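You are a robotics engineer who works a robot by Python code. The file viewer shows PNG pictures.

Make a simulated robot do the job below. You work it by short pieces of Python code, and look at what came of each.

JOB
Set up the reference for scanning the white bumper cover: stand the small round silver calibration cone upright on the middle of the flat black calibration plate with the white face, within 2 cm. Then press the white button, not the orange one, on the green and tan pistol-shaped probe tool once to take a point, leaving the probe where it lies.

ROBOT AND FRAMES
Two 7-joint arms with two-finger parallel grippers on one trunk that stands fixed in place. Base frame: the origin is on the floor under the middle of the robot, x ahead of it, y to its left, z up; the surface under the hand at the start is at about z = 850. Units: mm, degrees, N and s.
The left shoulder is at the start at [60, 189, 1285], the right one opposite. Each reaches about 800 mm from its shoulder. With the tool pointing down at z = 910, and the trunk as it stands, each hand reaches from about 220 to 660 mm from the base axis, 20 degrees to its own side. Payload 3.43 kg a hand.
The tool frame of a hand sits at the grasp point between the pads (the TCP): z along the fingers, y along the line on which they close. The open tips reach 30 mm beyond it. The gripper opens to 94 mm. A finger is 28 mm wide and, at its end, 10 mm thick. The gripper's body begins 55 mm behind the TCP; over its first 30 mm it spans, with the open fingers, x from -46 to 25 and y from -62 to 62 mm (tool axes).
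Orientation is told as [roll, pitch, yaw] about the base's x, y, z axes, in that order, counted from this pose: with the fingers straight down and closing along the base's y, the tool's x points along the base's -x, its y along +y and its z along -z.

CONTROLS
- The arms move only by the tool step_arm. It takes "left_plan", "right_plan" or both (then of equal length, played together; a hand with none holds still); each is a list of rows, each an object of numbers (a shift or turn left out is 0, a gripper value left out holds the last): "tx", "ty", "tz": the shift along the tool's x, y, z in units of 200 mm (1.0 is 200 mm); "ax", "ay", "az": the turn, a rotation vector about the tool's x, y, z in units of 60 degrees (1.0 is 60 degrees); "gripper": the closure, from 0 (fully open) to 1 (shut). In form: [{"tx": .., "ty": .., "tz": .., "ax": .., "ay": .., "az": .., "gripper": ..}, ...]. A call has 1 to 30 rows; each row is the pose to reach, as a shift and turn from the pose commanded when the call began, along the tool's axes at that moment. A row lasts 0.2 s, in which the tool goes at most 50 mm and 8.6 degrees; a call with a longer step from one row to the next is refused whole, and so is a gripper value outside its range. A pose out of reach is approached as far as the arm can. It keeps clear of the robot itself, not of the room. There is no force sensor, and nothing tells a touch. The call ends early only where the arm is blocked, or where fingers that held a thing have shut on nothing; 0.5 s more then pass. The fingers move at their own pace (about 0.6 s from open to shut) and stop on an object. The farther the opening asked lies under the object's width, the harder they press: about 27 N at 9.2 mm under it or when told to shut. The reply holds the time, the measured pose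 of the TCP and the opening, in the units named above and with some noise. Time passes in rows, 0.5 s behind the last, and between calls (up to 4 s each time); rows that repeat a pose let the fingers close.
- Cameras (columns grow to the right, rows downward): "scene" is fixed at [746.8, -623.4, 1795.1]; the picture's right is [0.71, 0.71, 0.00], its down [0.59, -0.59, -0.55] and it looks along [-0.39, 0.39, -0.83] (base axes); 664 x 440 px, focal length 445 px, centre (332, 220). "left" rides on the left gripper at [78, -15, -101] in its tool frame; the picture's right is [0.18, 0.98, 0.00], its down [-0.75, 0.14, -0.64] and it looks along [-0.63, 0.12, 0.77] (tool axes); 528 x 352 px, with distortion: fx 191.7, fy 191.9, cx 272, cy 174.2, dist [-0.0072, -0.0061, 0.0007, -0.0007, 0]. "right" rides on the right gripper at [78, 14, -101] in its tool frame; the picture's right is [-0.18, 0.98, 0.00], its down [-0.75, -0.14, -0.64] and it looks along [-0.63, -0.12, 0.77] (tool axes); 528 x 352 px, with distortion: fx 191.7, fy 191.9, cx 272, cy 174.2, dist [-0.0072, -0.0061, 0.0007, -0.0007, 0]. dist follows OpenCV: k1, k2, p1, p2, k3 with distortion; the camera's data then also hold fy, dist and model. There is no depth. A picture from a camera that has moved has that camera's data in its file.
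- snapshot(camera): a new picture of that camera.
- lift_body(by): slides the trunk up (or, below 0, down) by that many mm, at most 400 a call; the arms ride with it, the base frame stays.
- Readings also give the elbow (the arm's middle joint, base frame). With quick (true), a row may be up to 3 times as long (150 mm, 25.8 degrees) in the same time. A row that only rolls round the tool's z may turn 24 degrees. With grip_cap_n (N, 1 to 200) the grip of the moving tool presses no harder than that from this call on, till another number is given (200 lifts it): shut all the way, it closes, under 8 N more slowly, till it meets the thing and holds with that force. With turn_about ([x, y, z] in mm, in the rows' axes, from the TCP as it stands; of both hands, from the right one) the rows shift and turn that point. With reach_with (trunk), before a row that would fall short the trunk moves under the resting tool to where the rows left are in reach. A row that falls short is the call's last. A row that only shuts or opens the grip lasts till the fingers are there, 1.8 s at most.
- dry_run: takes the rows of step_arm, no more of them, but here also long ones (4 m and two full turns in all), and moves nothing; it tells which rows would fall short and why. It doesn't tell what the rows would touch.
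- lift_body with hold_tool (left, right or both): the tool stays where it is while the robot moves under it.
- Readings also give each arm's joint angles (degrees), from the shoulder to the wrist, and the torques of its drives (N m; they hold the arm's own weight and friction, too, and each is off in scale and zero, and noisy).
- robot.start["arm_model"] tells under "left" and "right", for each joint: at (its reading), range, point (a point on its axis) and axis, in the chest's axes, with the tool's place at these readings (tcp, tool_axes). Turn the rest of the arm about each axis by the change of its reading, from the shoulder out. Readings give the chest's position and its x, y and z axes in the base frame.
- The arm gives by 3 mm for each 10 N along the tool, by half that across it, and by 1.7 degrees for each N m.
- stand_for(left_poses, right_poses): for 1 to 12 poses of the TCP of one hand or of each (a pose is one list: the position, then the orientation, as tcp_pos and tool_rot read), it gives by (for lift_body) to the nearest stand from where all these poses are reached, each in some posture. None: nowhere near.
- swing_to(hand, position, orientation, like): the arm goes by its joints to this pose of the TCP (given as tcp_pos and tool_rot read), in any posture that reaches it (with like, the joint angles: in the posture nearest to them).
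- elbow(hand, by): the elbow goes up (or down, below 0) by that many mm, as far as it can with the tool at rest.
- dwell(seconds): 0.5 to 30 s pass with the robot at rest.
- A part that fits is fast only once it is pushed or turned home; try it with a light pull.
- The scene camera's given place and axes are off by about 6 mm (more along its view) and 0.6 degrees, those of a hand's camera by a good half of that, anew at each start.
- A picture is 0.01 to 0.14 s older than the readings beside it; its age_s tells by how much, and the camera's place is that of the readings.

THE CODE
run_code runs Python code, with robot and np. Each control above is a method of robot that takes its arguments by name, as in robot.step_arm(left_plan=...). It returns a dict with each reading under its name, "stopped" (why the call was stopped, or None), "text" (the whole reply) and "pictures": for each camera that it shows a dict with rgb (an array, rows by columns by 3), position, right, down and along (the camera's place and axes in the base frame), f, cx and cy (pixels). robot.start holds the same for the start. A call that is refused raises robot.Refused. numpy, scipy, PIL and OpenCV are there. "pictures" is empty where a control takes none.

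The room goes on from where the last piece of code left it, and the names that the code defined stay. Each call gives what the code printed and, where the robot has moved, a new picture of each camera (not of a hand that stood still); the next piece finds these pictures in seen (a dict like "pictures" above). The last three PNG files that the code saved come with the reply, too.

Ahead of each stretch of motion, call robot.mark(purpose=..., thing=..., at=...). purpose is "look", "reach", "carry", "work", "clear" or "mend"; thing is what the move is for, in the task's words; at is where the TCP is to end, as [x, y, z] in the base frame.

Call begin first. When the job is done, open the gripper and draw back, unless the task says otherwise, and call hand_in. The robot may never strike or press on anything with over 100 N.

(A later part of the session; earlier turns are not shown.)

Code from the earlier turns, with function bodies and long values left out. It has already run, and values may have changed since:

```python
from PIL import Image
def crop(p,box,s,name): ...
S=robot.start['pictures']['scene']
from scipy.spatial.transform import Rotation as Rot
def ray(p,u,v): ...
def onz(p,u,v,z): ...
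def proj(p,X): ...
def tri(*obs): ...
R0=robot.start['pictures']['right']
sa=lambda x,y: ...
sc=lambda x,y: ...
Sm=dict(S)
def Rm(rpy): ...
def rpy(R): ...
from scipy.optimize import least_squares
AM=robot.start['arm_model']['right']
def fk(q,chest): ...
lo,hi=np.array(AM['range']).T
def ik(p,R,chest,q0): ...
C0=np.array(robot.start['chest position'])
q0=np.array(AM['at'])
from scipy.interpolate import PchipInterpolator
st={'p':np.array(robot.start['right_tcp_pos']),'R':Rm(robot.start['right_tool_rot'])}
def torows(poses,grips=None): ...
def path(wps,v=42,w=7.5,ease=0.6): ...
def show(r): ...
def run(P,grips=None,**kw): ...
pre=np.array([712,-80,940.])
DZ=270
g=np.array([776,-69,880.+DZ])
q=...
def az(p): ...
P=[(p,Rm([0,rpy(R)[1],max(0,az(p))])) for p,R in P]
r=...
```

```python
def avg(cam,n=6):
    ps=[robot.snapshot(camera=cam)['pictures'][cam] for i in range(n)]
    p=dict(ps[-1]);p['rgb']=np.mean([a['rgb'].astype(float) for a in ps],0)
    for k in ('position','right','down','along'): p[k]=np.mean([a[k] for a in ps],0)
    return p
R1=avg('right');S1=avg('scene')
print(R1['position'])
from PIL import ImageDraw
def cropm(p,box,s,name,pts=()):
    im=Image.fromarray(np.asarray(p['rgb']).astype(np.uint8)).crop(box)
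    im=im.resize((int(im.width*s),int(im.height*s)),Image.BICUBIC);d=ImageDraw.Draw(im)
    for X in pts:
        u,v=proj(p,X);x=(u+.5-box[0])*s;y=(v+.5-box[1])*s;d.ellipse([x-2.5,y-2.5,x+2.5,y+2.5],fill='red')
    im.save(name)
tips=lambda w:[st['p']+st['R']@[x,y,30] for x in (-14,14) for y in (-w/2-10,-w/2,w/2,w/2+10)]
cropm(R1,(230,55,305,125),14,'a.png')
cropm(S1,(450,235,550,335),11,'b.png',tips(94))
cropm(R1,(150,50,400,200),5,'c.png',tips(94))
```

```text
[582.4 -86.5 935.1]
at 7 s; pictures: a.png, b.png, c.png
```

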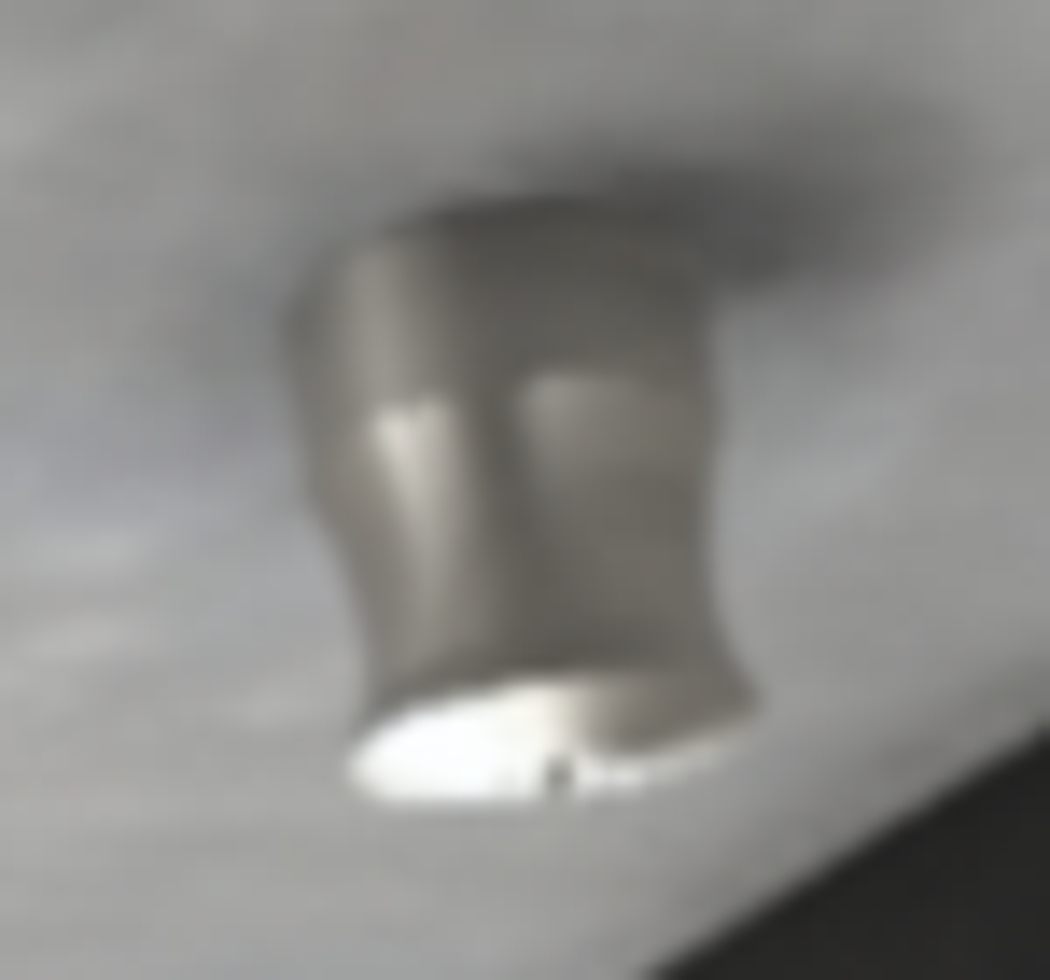

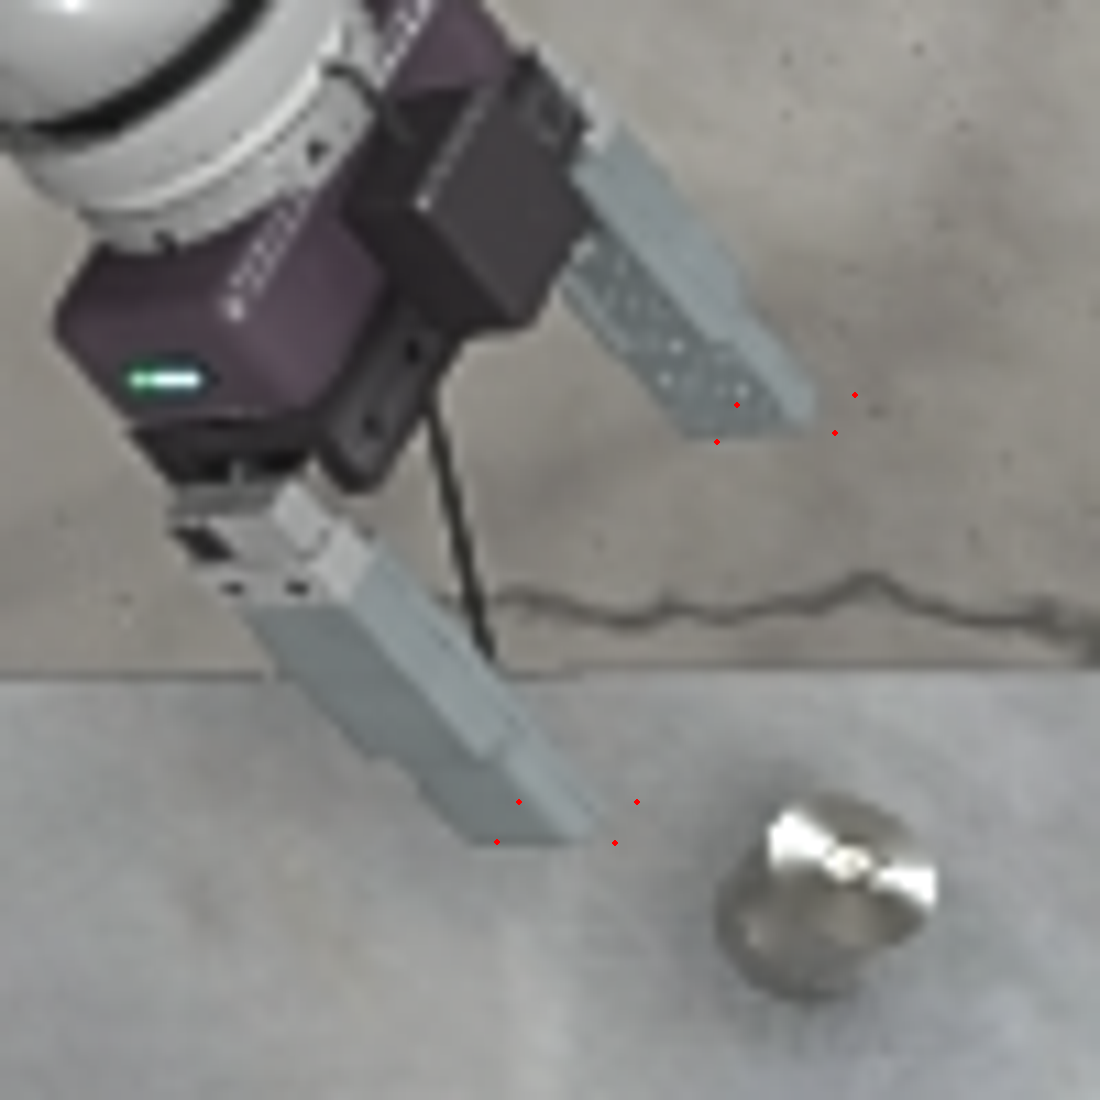

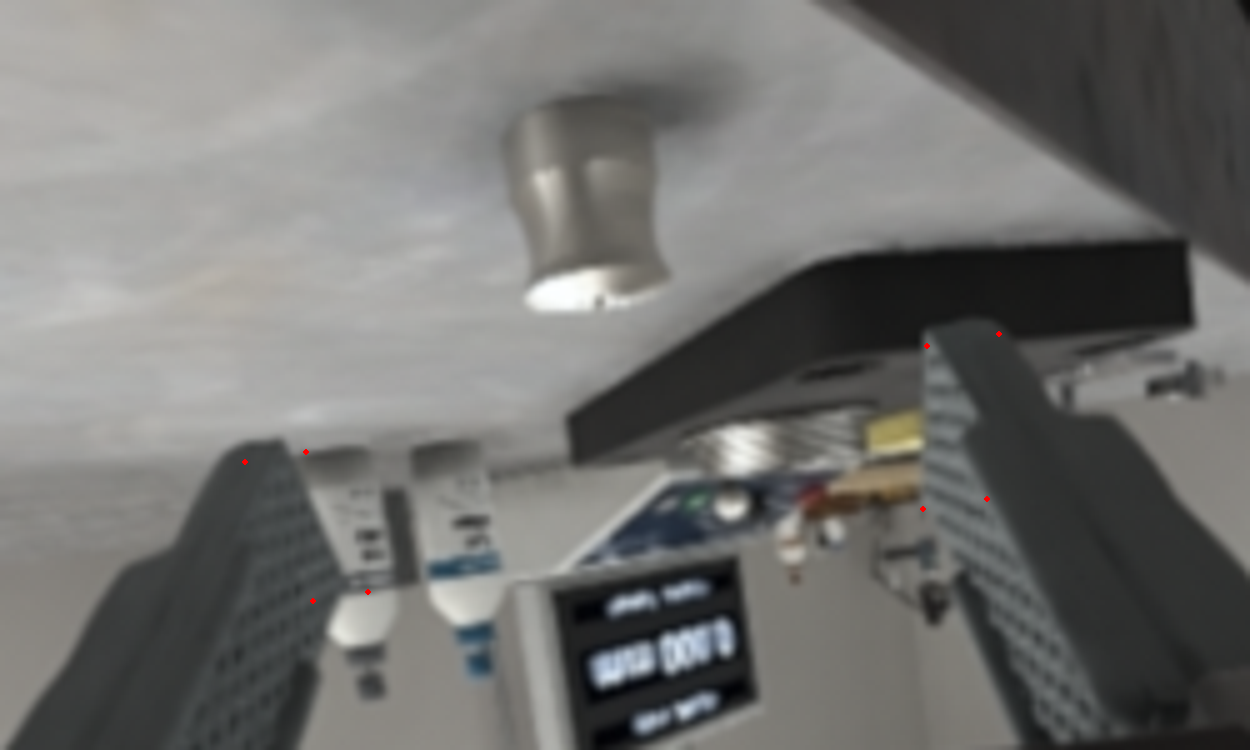

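```python
for du,dv in ((0,0),(2,2.8)):
    h=lambda x,y:(R1,230+x/14-.5+du,55+y/14-.5+dv)
    s=lambda x,y:(S1,450+x/11-.5+2.3,235+y/11-.5+.2)
    T,e=tri(h(558,775),s(848,862));print('apex',T,e)
    T2,e=tri(h(555,738),s(852,868));print('rim c',T2,e)
    Bc,e=tri(h(497,290),s(802,925));print('base c',Bc,e)
    print('base dia',np.linalg.norm(onz(*h(283,325),Bc[2])-onz(*h(710,255),Bc[2])),'rim dia',np.linalg.norm(onz(*h(350,772),T2[2])-onz(*h(762,704),T2[2])))
    o,d=ray(*h(485,203));k=(np.linalg.norm(T[:2]-o[:2])-17)/np.linalg.norm(d[:2]);print('front foot',o+d*k)
    print('edge', onz(R1,150+810/5+du,50+dv,848),onz(R1,400+du,50+290/5+dv,848), onz(S1,520+2.3,295.5,848))
```

```text
apex [790.  -68.3 882.9] [1.1, 1.1]
rim c [791.3 -67.6 880. ] [1.5, 1.5]
base c [792.  -66.2 846.8] [2.4, 2.4]
base dia 32.31590744703913 rim dia 31.42412576205397
front foot [773.  -69.8 847.6]
edge [749.1 -29.  848. ] [1090.   309.4  848. ] [758.3 -19.3 848. ]
apex [790.  -68.  885.2] [0.5, 0.5]
rim c [791.3 -67.3 882.4] [0.0, 0.0]
base c [792.2 -65.8 849. ] [0.9, 0.9]
base dia 32.68731320416763 rim dia 31.941138161414226
front foot [772.9 -68.3 850.5]
edge [754.  -25.9 848. ] [1142.7  355.9  848. ] [758.3 -19.3 848. ]
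at 7 s; pictures: none, as the robot has not moved
```

```python
cone=np.array([790.5,-67.5]);hd=lambda y:np.array([np.cos(np.radians(y)),np.sin(np.radians(y))])
G=np.r_[cone-14*hd(9.5),882.5]
robot.mark(purpose='reach',thing='small round silver calibration cone',at=G.tolist())
P=path([(G,[0,-55,9.5])],v=20)
gr=list(np.linspace(0,.35,len(P)))
r=run(P,gr)
if r['stopped'] is None and np.linalg.norm(np.array(r['right_tcp_pos'])-G)<4:
    Rg=r['pictures'].get('right')
    r=run([P[-1]],[1.0])
```

```text
stopped None
time_s 9.4
right_tcp_pos [777.2, -72.3, 882.9]
right_tool_rot [0.2, -55.0, 9.3]
right_width 61.3
right_joint angles [-9.1, 60.5, 15.2, 41.9, 3.3, 7.4, -3.4]
right_joint torques [0.95, -18.64, -12.89, -6.5, 0.1, -0.67, -0.07]
chest position [2.7, 0.9, 1013.1]
stopped None
time_s 10.2
right_tcp_pos [777.2, -72.0, 882.7]
right_tool_rot [0.2, -54.7, 9.5]
right_width 30.9
right_joint angles [-9.2, 60.7, 15.0, 41.7, 3.0, 7.7, -3.1]
right_joint torques [1.08, -18.73, -13.01, -6.27, 0.1, -0.87, -0.12]
chest position [2.6, 0.9, 1013.1]
at 10 s; pictures: scene, right
```

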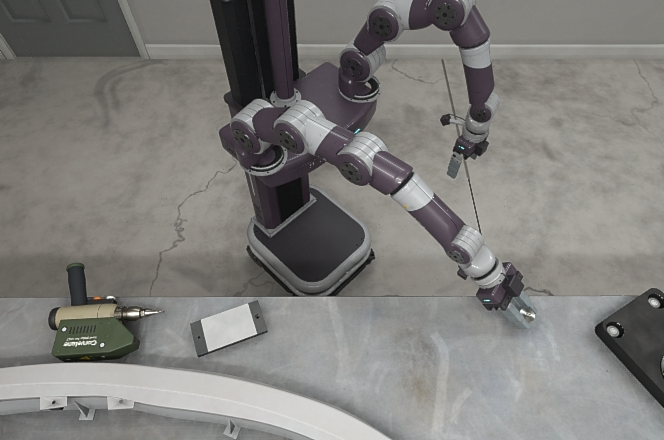

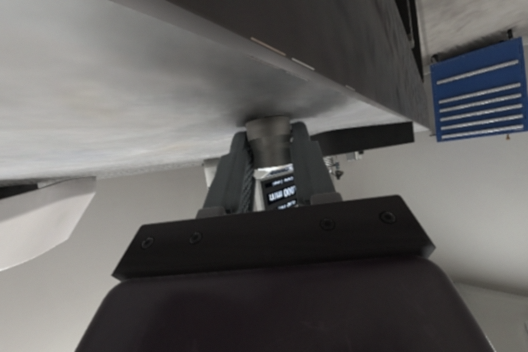

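```python
st['p']=np.array([777.2,-72.1,882.8]);st['R']=Rm([0.2,-54.9,9.4])
R2=avg('right');S2=avg('scene')
cropm(R2,(220,95,320,195),10,'a.png')
cropm(S2,(490,280,560,345),14,'b.png')
cropm(S2,(180,290,280,365),12,'c.png')
sa=lambda x,y:(S,30+x/5-.5+2.3,245+y/5-.5+.2)
sc=lambda x,y:(R0,x/2.5-.5+1,y/2.5-.5+1.4)
W=[]
for n,a,c in [('hole L',(844,461),(460,134)),('hole R',(1135,357),(635,181)),('w1',(855,374),(476,79)),('w2',(1089,293),(630,122)),('w3',(1135,443),(614,227)),('w4',(892,533),(477,194)),('probe dot',(360,499),(122,2))]:
    X=tri(sa(*a),sc(*c));print(n,X);W.append(X[0])
print(np.mean(W[2:6],0))
```

```text
hole L (array([ 319.4, -600.1,  852.4]), [0.6, 0.6])
hole R (array([ 373.5, -480.2,  855.3]), [0.4, 0.4])
w1 (array([ 290.4, -573.6,  852.5]), [0.7, 0.7])
w2 (array([ 334.8, -474.9,  853.2]), [0.8, 0.8])
w3 (array([ 403.8, -505.4,  855.8]), [0.4, 0.4])
w4 (array([ 360.3, -604.5,  855. ]), [1.1, 1.1])
probe dot (array([ 210.5, -751.3,  894.1]), [1.4, 1.4])
[ 347.3 -539.6  854.1]
at 10 s; pictures: a.png, b.png, c.png
```

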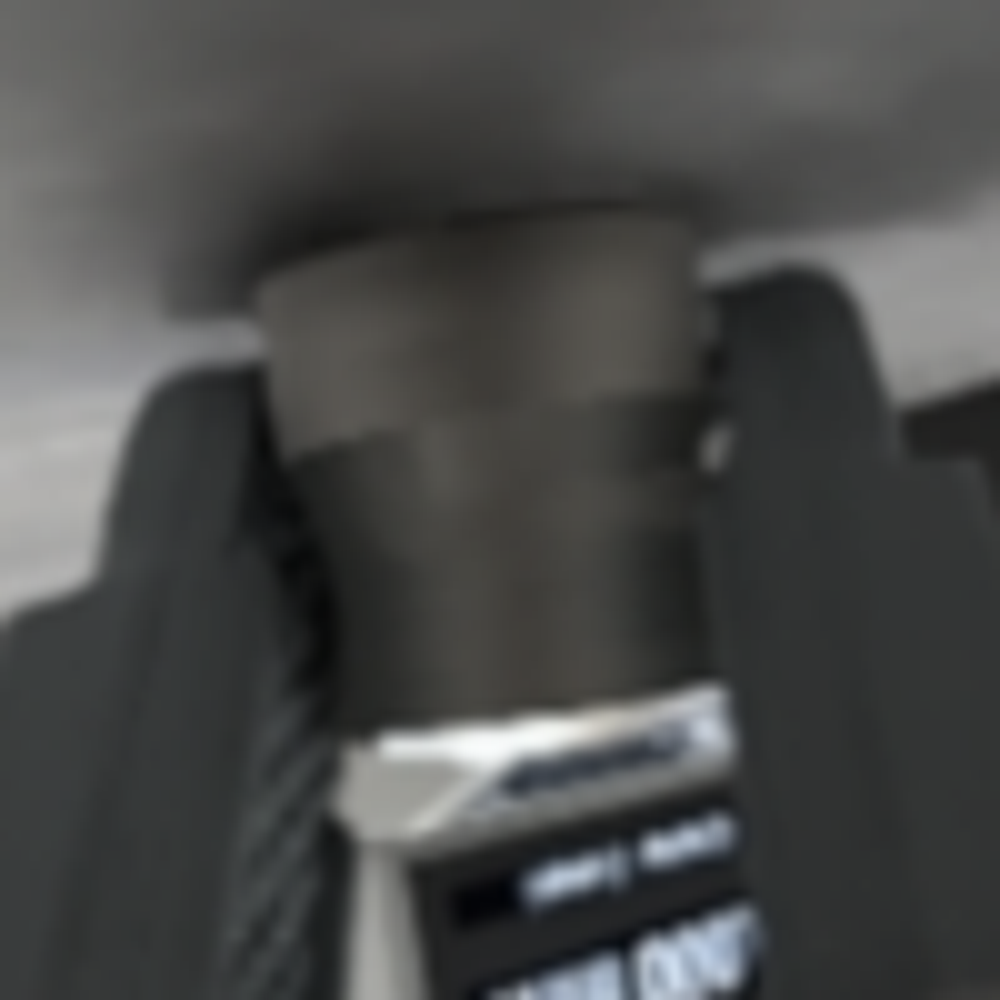

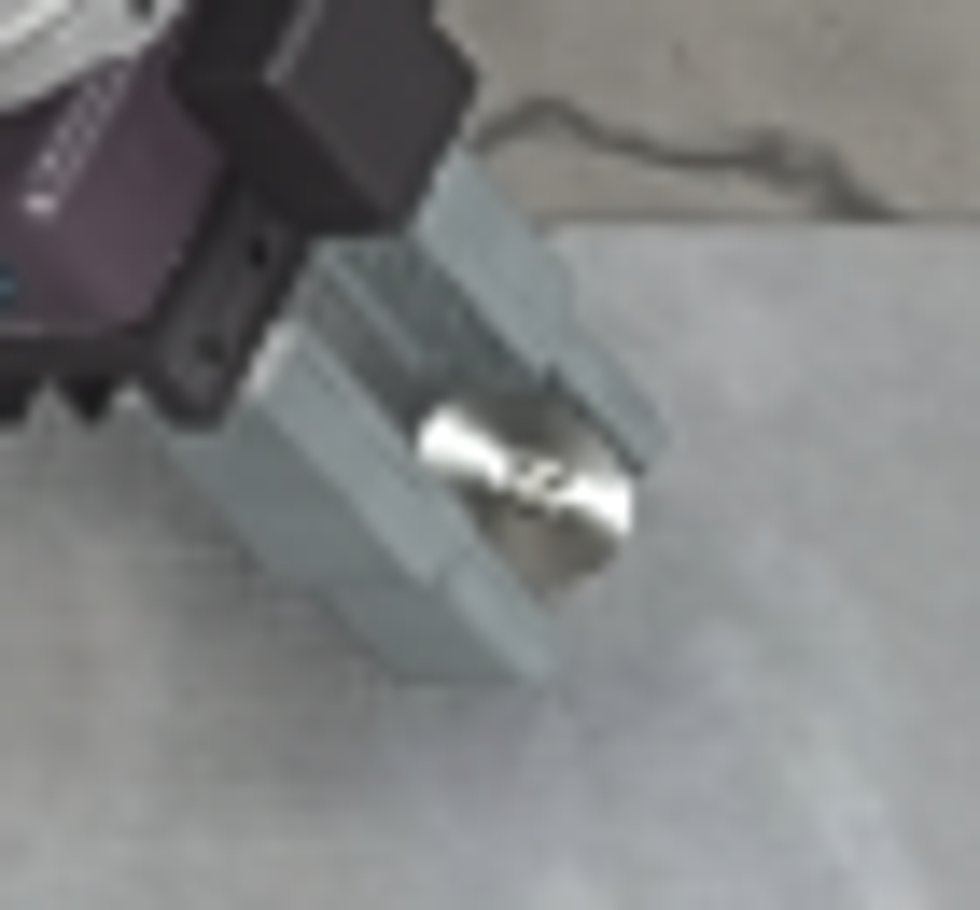

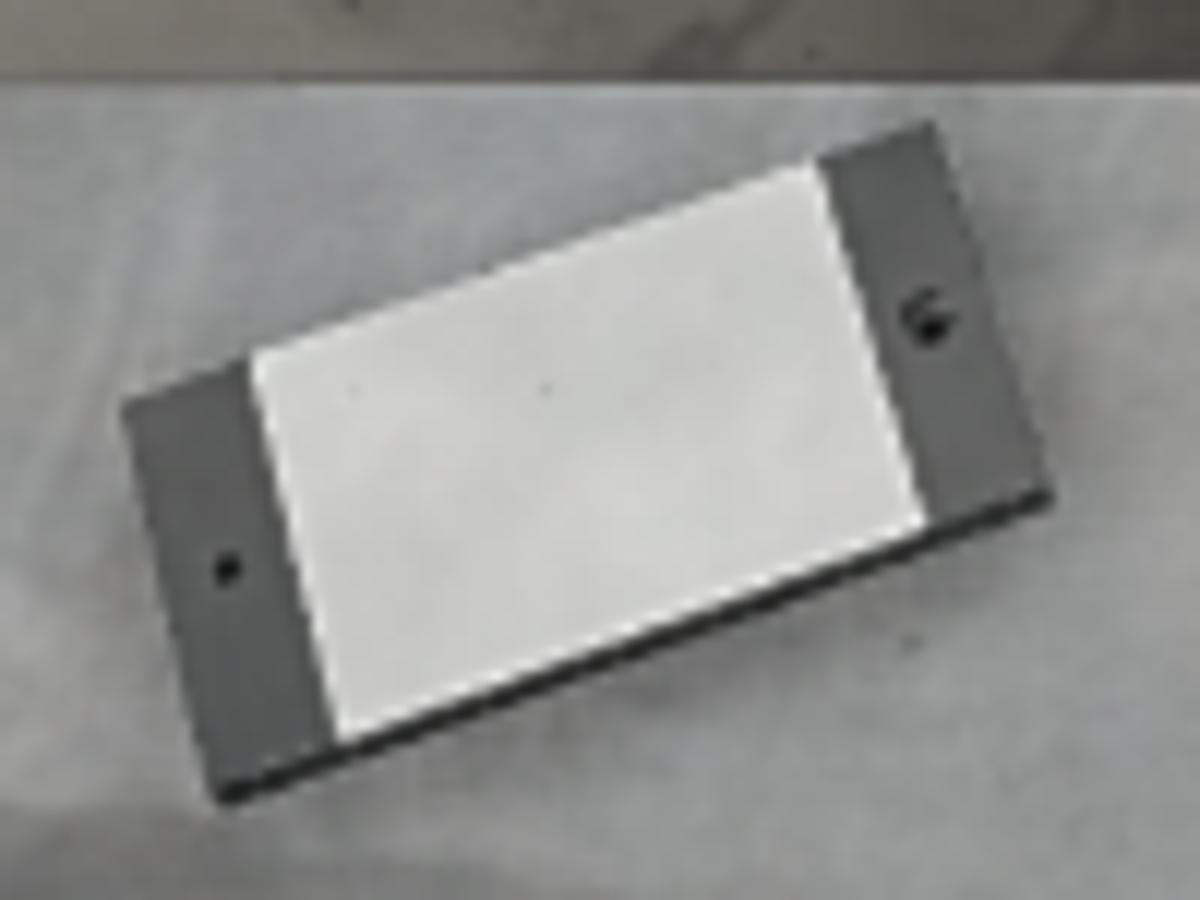

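```python
print('px per 10mm',proj(S,[380,-555,849.])-proj(S,[380,-555,859.]))
PC=np.array([348,-540.]);yw=az(PC)
T=np.r_[PC-14*hd(yw),922]
P=path([([765,-84,918],[0.2,-54.9,8.5]),([560,-300,945],[0.2,-54.9,-12]),(T,[0.2,-54.9,yw])],v=44)
P=[(p,Rm([0.2,-54.9,az(p)])) for p,R in P]
for p,R in P: print(p,rpy(R))
d=robot.dry_run(right_plan=torows(P))['text'];print(d)
if 'every row' in d:
    robot.mark(purpose='carry',thing='small round silver calibration cone',at=[float(T[0]),float(T[1]),894])
    r=run(P)
```

```text
px per 10mm [0.9 1.5]
[773.2 -75.9 898.5] [  0.2 -54.9   9. ]
[767.3 -81.8 915.6] [  0.2 -54.9   8.6]
[757.9 -91.1 921.3] [  0.2 -54.9   8. ]
[ 744.8 -104.6  926.1] [  0.2 -54.9   7. ]
[ 727.6 -122.5  930.6] [  0.2 -54.9   5.7]
[ 706.4 -144.8  934.8] [  0.2 -54.9   3.9]
[ 681.6 -171.1  938.3] [  0.2 -54.9   1.7]
[ 654.  -200.4  941.2] [  0.2 -54.9  -1.1]
[ 624.7 -231.6  943.2] [  0.2 -54.9  -4.3]
[ 595.1 -263.   944.5] [  0.2 -54.9  -7.8]
[ 566.6 -293.1  945. ] [  0.2 -54.9 -11.6]
[ 539.8 -321.1  944.8] [  0.2 -54.9 -15.4]
[ 513.4 -348.7  944.1] [  0.2 -54.9 -19.4]
[ 487.5 -375.6  942.8] [  0.2 -54.9 -23.5]
[ 462.6 -401.5  940.9] [  0.2 -54.9 -27.8]
[ 438.8 -426.2  938.6] [  0.2 -54.9 -32. ]
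[ 416.6 -449.2  935.8] [  0.2 -54.9 -36.1]
[ 396.2 -470.3  932.9] [  0.2 -54.9 -39.9]
[ 377.9 -489.2  929.8] [  0.2 -54.9 -43.3]
[ 362.1 -505.5  926.8] [  0.2 -54.9 -46.3]
[ 349.1 -518.9  924.2] [  0.2 -54.9 -48.7]
[ 339.1 -529.2  922. ] [  0.2 -54.9 -50.6]
every row is in reach
stopped None
time_s 15.4
right_tcp_pos [338.1, -529.2, 923.2]
right_tool_rot [0.2, -54.9, -50.2]
right_width 31.1
right_joint angles [51.2, -3.8, 44.3, 113.2, -2.0, -28.6, 1.3]
right_joint torques [0.91, -9.42, -10.85, -5.07, 0.09, -1.13, -0.03]
chest position [1.2, -1.1, 1011.4]
at 15 s; pictures: scene, right
```

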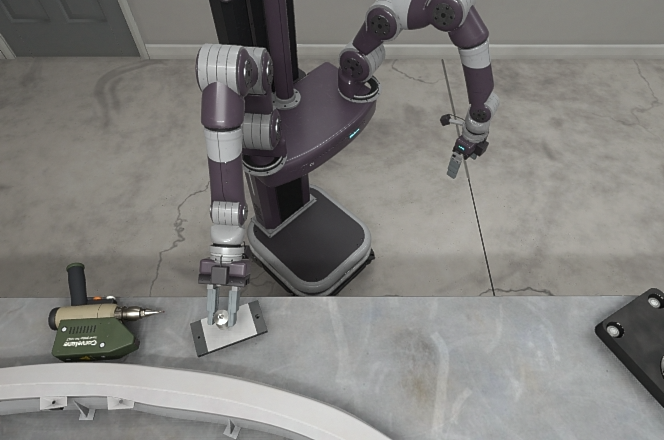

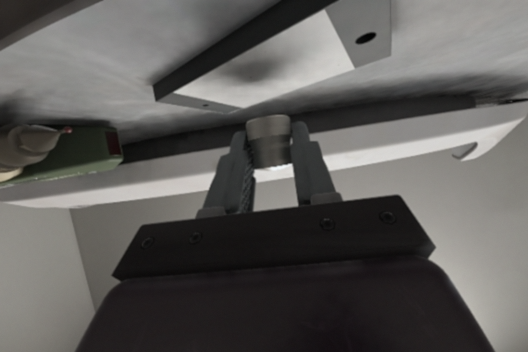

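```python
R3=avg('right');S3=avg('scene')
rr=robot.snapshot(camera='right');print(rr.get('right_tcp_pos'),R3['position'])
cropm(R3,(140,0,410,190),5,'a.png',tips(31))
cropm(S3,(180,280,280,365),12,'b.png',tips(31))
cropm(R3,(0,105,135,205),8,'c.png')
```

```text
None [ 265.6 -420.5  917.8]
at 15 s; pictures: a.png, b.png, c.png
```

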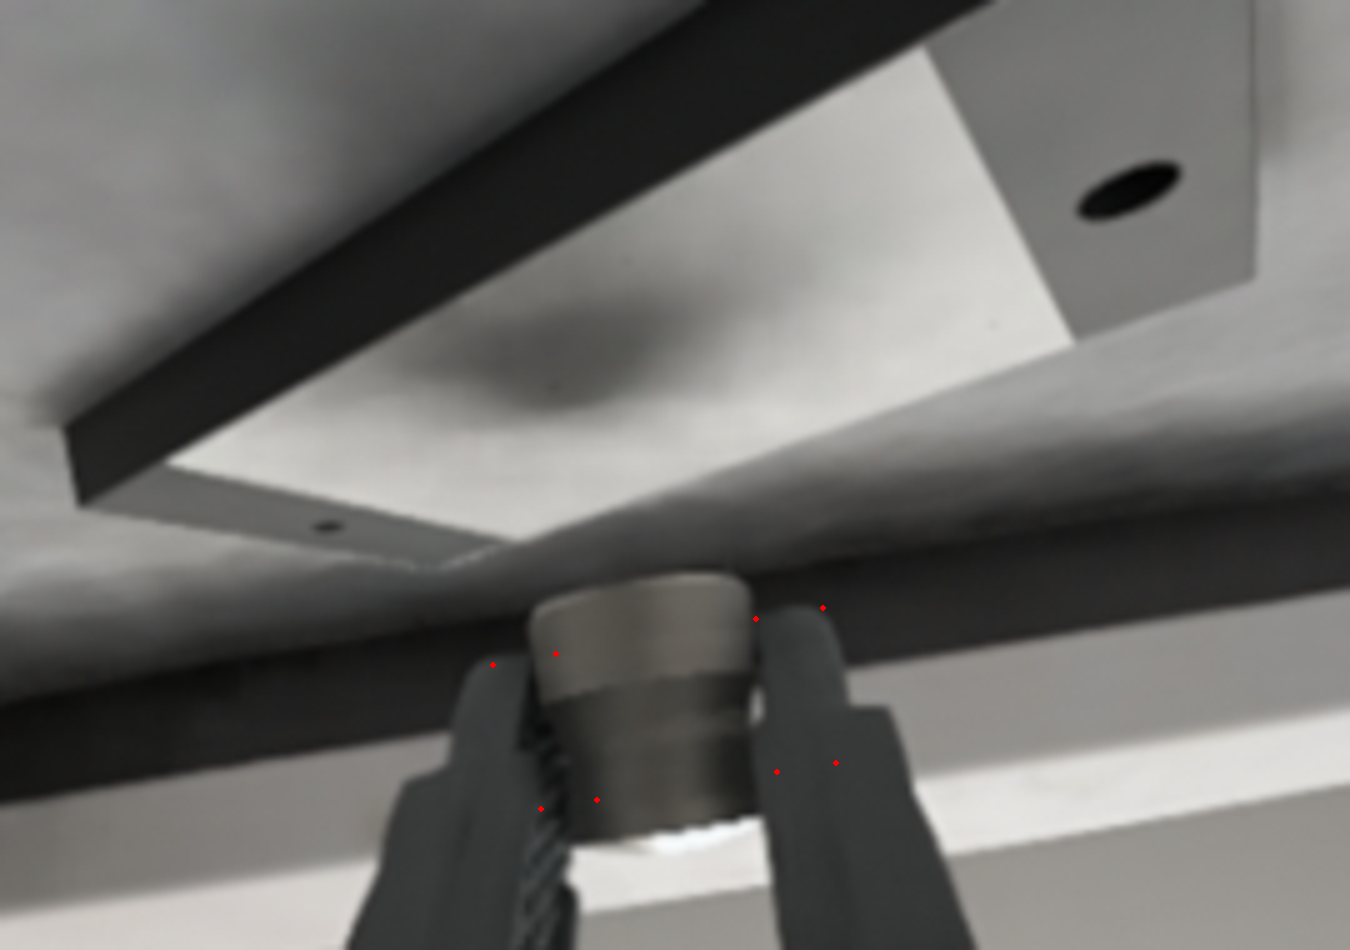

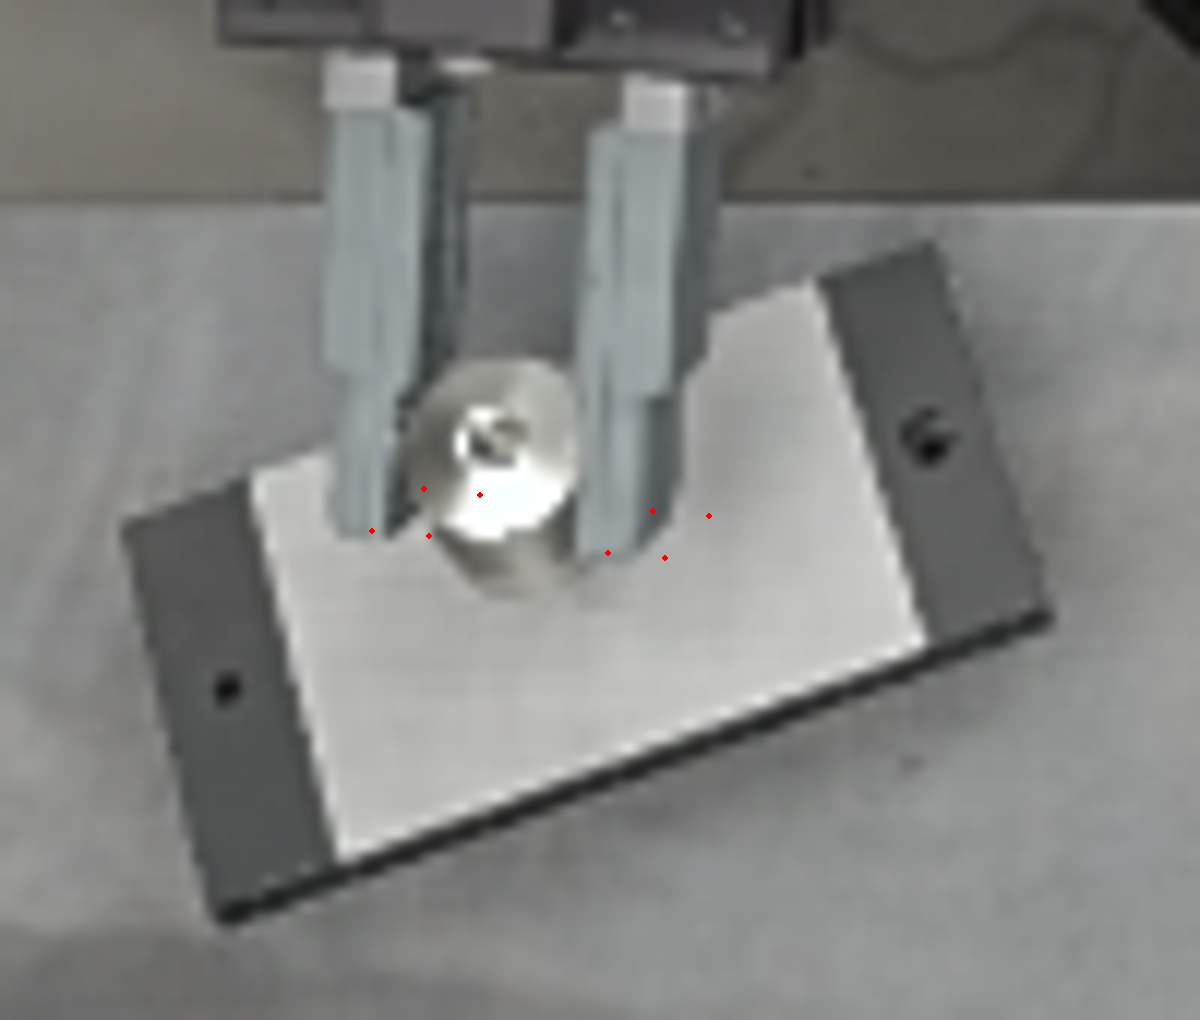

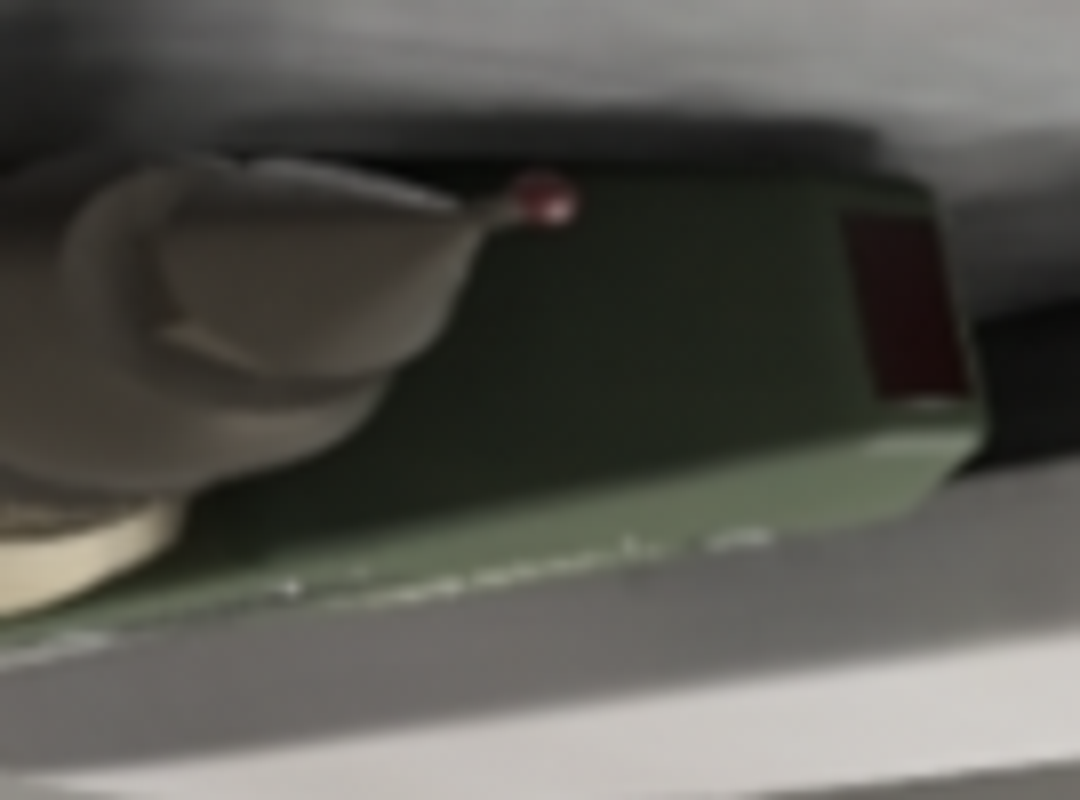

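```python
for du,dv in ((0,0),(2.5,1.5),(2.5,2.8)):
    h=lambda x,y:(R3,140+x/5-.5+du,y/5-.5+dv)
    s=lambda x,y:(S2,180+x/12-.5+2.9,290+y/12-.5-.3)
    W=[]
    for n,a,c in [('w1',(250,353),(165,463)),('w2',(815,158),(921,46)),('w3',(927,523),(1075,342)),('w4',(338,742),(515,541)),('hL',(227,568),(328,526)),('hR',(929,317),(1129,190)),('c',(120,403),(81,505))]:
        X=tri(s(*a),h(*c));W.append(X[0]);print(n,X)
    print('centre',np.mean(W[:4],0))
    o,d=ray(*h(66,427));k=np.linalg.norm(W[-1][:2]-o[:2])/np.linalg.norm(d[:2]);print('foot',o+d*k)
    print('apex',tri(h(680,848),(S3,180+495/12-.5+2.9,280+440/12-.5-.3)))
    o,d=ray(*h(640,577));k=(np.linalg.norm(np.array([347,-540])-o[:2])-16)/np.linalg.norm(d[:2]);print('cone foot',o+d*k)
    print('ruby',tri((R3,545/8-.5+du,105+198/8-.5+dv),(S,40+1112/9-.5+2.9,255+510/9-.5-.3)))
```

```text
w1 (array([ 292.1, -571.8,  859. ]), [1.0, 1.0])
w2 (array([ 337.1, -473.4,  859.7]), [0.7, 0.7])
w3 (array([ 406. , -503.8,  860.3]), [0.5, 0.5])
w4 (array([ 361.9, -603.4,  859.2]), [1.0, 1.0])
hL (array([ 322.1, -598.6,  858.6]), [1.0, 1.0])
hR (array([ 376.3, -478.3,  860. ]), [0.8, 0.8])
c (array([ 282.6, -594.1,  857.7]), [0.9, 0.9])
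centre [ 349.3 -538.1  859.6]
foot [ 281.7 -594.2  846. ]
apex (array([ 349.3, -542.3,  925.3]), [0.6, 0.6])
cone foot [ 338.2 -526.6  888.5]
ruby (array([ 224.5, -619.5,  871.1]), [2.0, 2.0])
w1 (array([ 293.1, -571.7,  860.2]), [0.5, 0.5])
w2 (array([ 337.6, -473.2,  860.5]), [1.1, 1.1])
w3 (array([ 406.9, -503.4,  861.8]), [1.2, 1.2])
w4 (array([ 363.5, -603. ,  861.2]), [0.2, 0.2])
hL (array([ 323.4, -598.5,  860.3]), [0.4, 0.4])
hR (array([ 376.9, -478. ,  861.1]), [1.3, 1.3])
c (array([ 283.7, -594.1,  859. ]), [0.5, 0.5])
centre [ 350.3 -537.8  860.9]
foot [ 283.3 -594.1  847.1]
apex (array([ 350.7, -542.2,  927. ]), [0.0, 0.0])
cone foot [ 339.5 -525.8  889.7]
ruby (array([ 225.5, -619.5,  872.4]), [1.7, 1.7])
w1 (array([ 293.2, -571.8,  861. ]), [0.8, 0.8])
w2 (array([ 337.8, -473.3,  860.9]), [1.1, 1.1])
w3 (array([ 407.1, -503.6,  862.6]), [1.1, 1.1])
w4 (array([ 363.7, -603.2,  862.4]), [0.5, 0.5])
hL (array([ 323.6, -598.6,  861.3]), [0.7, 0.7])
hR (array([ 377.1, -478.1,  861.6]), [1.3, 1.3])
c (array([ 283.8, -594.1,  859.9]), [0.8, 0.8])
centre [ 350.5 -538.   861.7]
foot [ 283.1 -594.2  848.1]
apex (array([ 350.9, -542.4,  928. ]), [0.3, 0.3])
cone foot [ 339.3 -525.8  890.5]
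ruby (array([ 225.6, -619.5,  873.2]), [2.0, 2.0])
at 15 s; pictures: none, as the robot has not moved
```

```python
T=st['p']+[-0.4,4.3,-29.0]
robot.mark(purpose='carry',thing='small round silver calibration cone',at=T.tolist())
P=path([(T,rpy(st['R']))],v=9,ease=.9)
r=run(P)
R4=avg('right',4)
cropm(R4,(200,70,340,190),8,'a.png')
```

```text
stopped None
time_s 16.8
right_tcp_pos [338.3, -524.2, 895.5]
right_tool_rot [0.3, -55.0, -50.4]
right_width 31.1
right_joint angles [50.5, -0.6, 47.7, 112.1, -0.6, -34.4, 0.4]
right_joint torques [0.7, -8.0, -8.72, -2.67, 0.07, -0.29, -0.08]
chest position [1.1, -0.9, 1011.5]
at 17 s; pictures: scene, right, a.png
```

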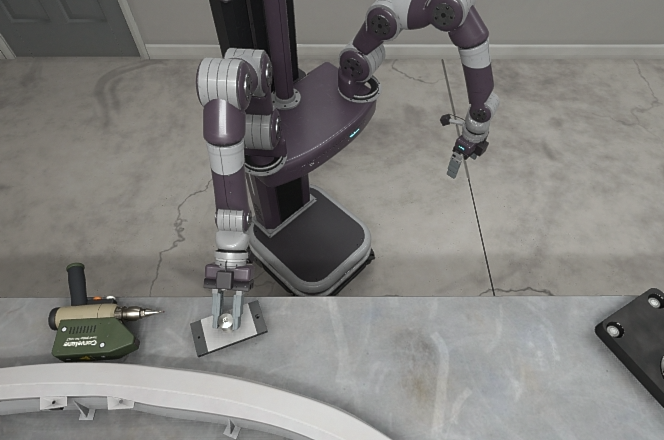

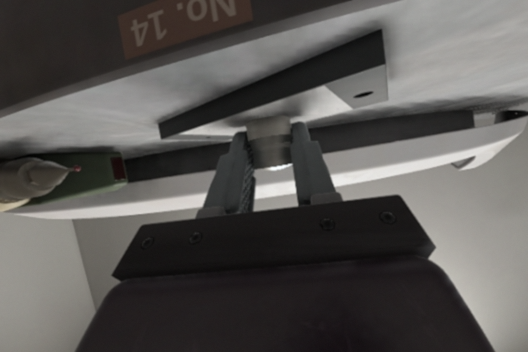

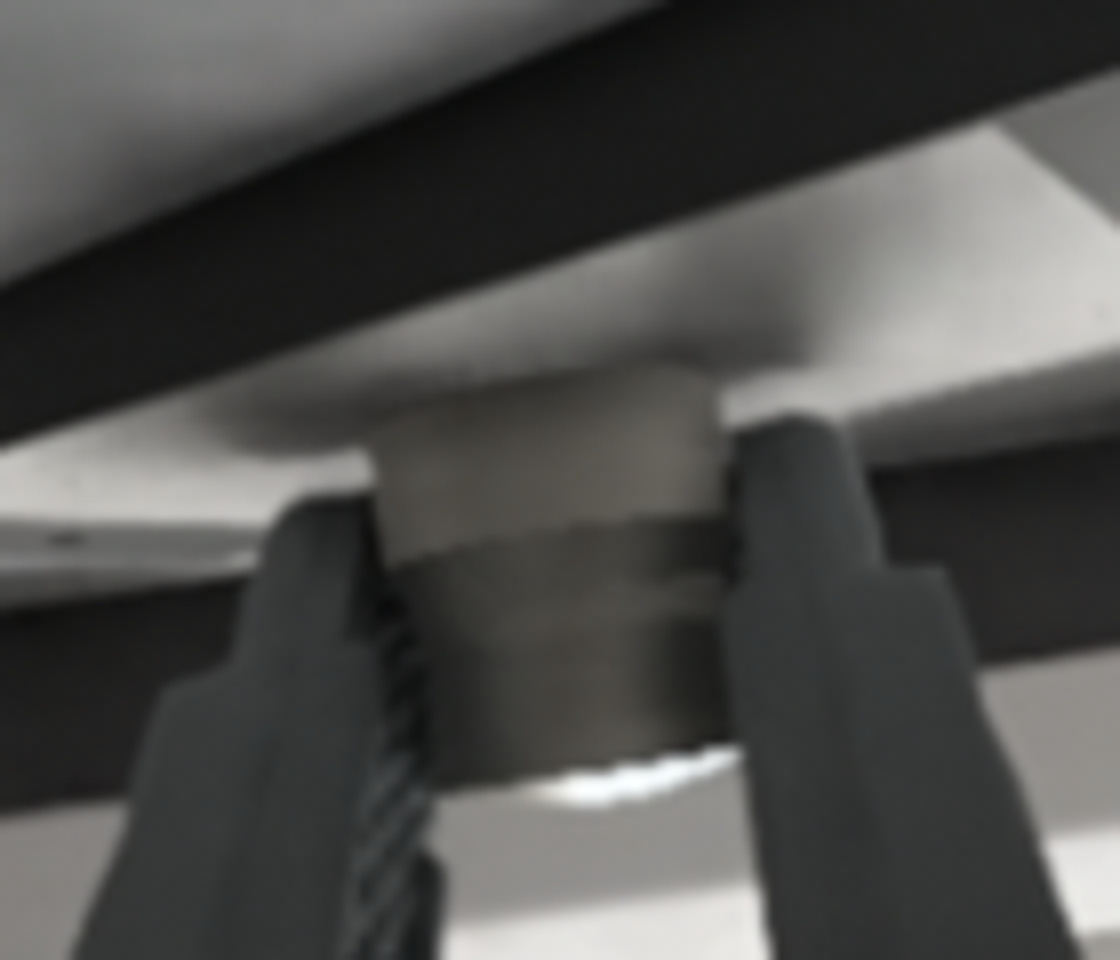

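```python
s9=lambda x,y:(S,40+x/9-.5+2.9,255+y/9-.5-.3)
zc=873
a=onz(*s9(110,573),zc);b=onz(*s9(1112,510),zc);print(a,b,np.degrees(np.arctan2(*(b-a)[[1,0]])))
a=onz(*s9(185,590),896);b=onz(*s9(680,563),896);print(np.degrees(np.arctan2(*(b-a)[[1,0]])))
Wb=onz(*s9(640,388),zc);Ob=onz(*s9(520,393),zc);print(Wb,Ob,'handle side',onz(*s9(420,400),zc),onz(*s9(400,105),zc))
ori=[0,-38,-43];Rp=Rm(ori);corner=np.array([-14,0,30.])
PP=np.r_[Wb[:2]-42*hd(-43),zc+22]-Rp@corner;print(PP)
mid=np.r_[st['p'][:2]-55*hd(-50.6),925]
P=path([(mid,[0,-53,-50]),([170,-555,930],[0,-45,-47]),(PP,ori)],v=38)
q=np.array(r['right_joint angles']);C=np.array(r['chest position'])
for p,R in P:
    q,e=ik(p,R,C,q);print(p,q,round(e,1))
print(robot.dry_run(right_plan=torows(P+[(np.r_[Wb[:2]+8*hd(-43),zc]-Rp@corner,Rp)]))['text'])
```

```text
[  71.3 -799.7  873. ] [ 227.8 -619.6  873. ] 49.004881232983536
48.47555672288796
[ 118.2 -684.6  873. ] [  98.5 -706.3  873. ] handle side [  82.7 -724.8  873. ] [   3.8 -688.2  873. ]
[  65.9 -635.8  910. ]
[ 332.6 -512.   901.6] [ 49.4  -3.1  47.3 114.8   1.4 -33.5  -0.6] 0.0
[ 323.  -495.8  913.4] [ 48.6  -7.6  46.4 119.3   2.5 -32.1  -1.2] 0.0
[ 309.5 -483.6  923.5] [ 49.3 -11.7  45.1 123.5   1.4 -30.2  -0.7] 0.0
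[ 291.1 -484.2  926.2] [ 53.4 -13.4  44.  125.9  -5.9 -28.8   2.9] 0.0
[ 266.7 -493.6  927.7] [ 60.6 -12.7  40.8 128.1 -18.9 -27.8   9.6] 0.0
[ 237.7 -510.   928.9] [ 69.6  -8.9  35.2 129.8 -35.3 -27.7  18. ] 0.0
[ 207.  -530.1  929.7] [ 78.4  -3.5  28.5 130.2 -52.  -28.1  26.7] 0.0
[ 177.6 -550.   930. ] [ 85.7   2.1  22.5 129.1 -66.9 -28.7  34.9] 0.0
[ 151.7 -567.2  929.2] [ 91.1   7.   17.8 127.1 -79.1 -29.6  42. ] 0.0
[ 128.1 -584.3  926.2] [ 95.3  11.7  14.4 124.  -89.2 -30.8  47.9] 0.0
[ 107.1 -600.6  921.8] [ 98.5  16.1  11.7 120.5 -97.4 -32.   52.8] 0.0
[  89.5 -615.2  917.2] [ 100.8   20.1    9.7  116.8 -103.9  -33.2   56.9] 0.0
[  75.5 -627.2  913.1] [ 102.3   23.3    8.2  113.6 -108.8  -34.3   60.1] 0.0
[  65.9 -635.8  910. ] [ 103.3   25.6    7.2  111.2 -112.2  -35.2   62.3] 0.0
every row is in reach
at 17 s; pictures: scene
```

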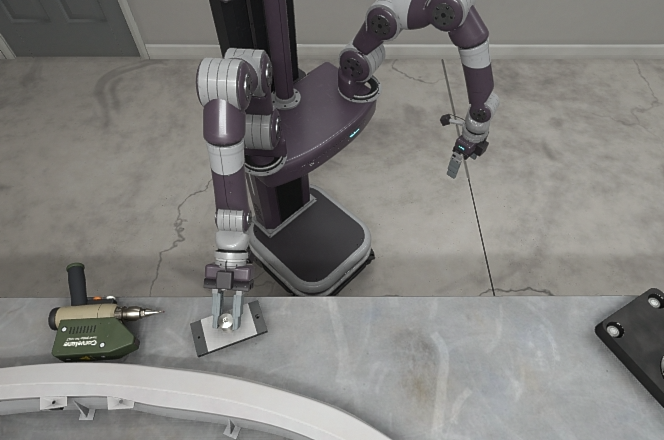

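```python
robot.mark(purpose='clear',thing='small round silver calibration cone',at=mid.tolist())
P=[(st['p'],st['R'])]+path([(mid,[0,-53,-50])],v=22)
r=run(P,[0.38]+[None]*(len(P)-1))
if r['stopped'] is None:
    robot.mark(purpose='reach',thing='white button on the probe tool',at=PP.tolist())
    P=path([([175,-560,928],[0,-45,-47]),(PP,ori)],v=38)
    r=run(P,[None,None]+[1.0]*(len(P)-2))
    R5=avg('right');S5=avg('scene')
    cropm(R5,(140,40,400,200),5,'a.png',tips(0))
    cropm(S5,(50,240,170,340),10,'b.png',tips(0))
    cropm(S5,(180,290,280,365),12,'c.png')
```

```text
stopped None
time_s 18.5
right_tcp_pos [304.1, -480.1, 924.9]
right_tool_rot [-0.4, -53.5, -49.8]
right_width 58.1
right_joint angles [50.3, -10.7, 42.9, 126.6, -0.1, -32.3, -0.1]
right_joint torques [0.31, -6.63, -9.29, -4.27, 0.09, -0.72, -0.08]
chest position [0.0, -0.3, 1015.0]
stopped None
time_s 21.0
right_tcp_pos [65.0, -635.9, 910.6]
right_tool_rot [-0.2, -38.3, -42.6]
right_width 0.0
right_joint angles [103.8, 24.2, 10.3, 109.9, -111.2, -35.5, 60.7]
right_joint torques [0.82, -11.57, -9.32, -4.59, 0.52, -0.06, -0.09]
chest position [0.1, -0.9, 1016.3]
at 21 s; pictures: scene, right, a.png, b.png, c.png
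```

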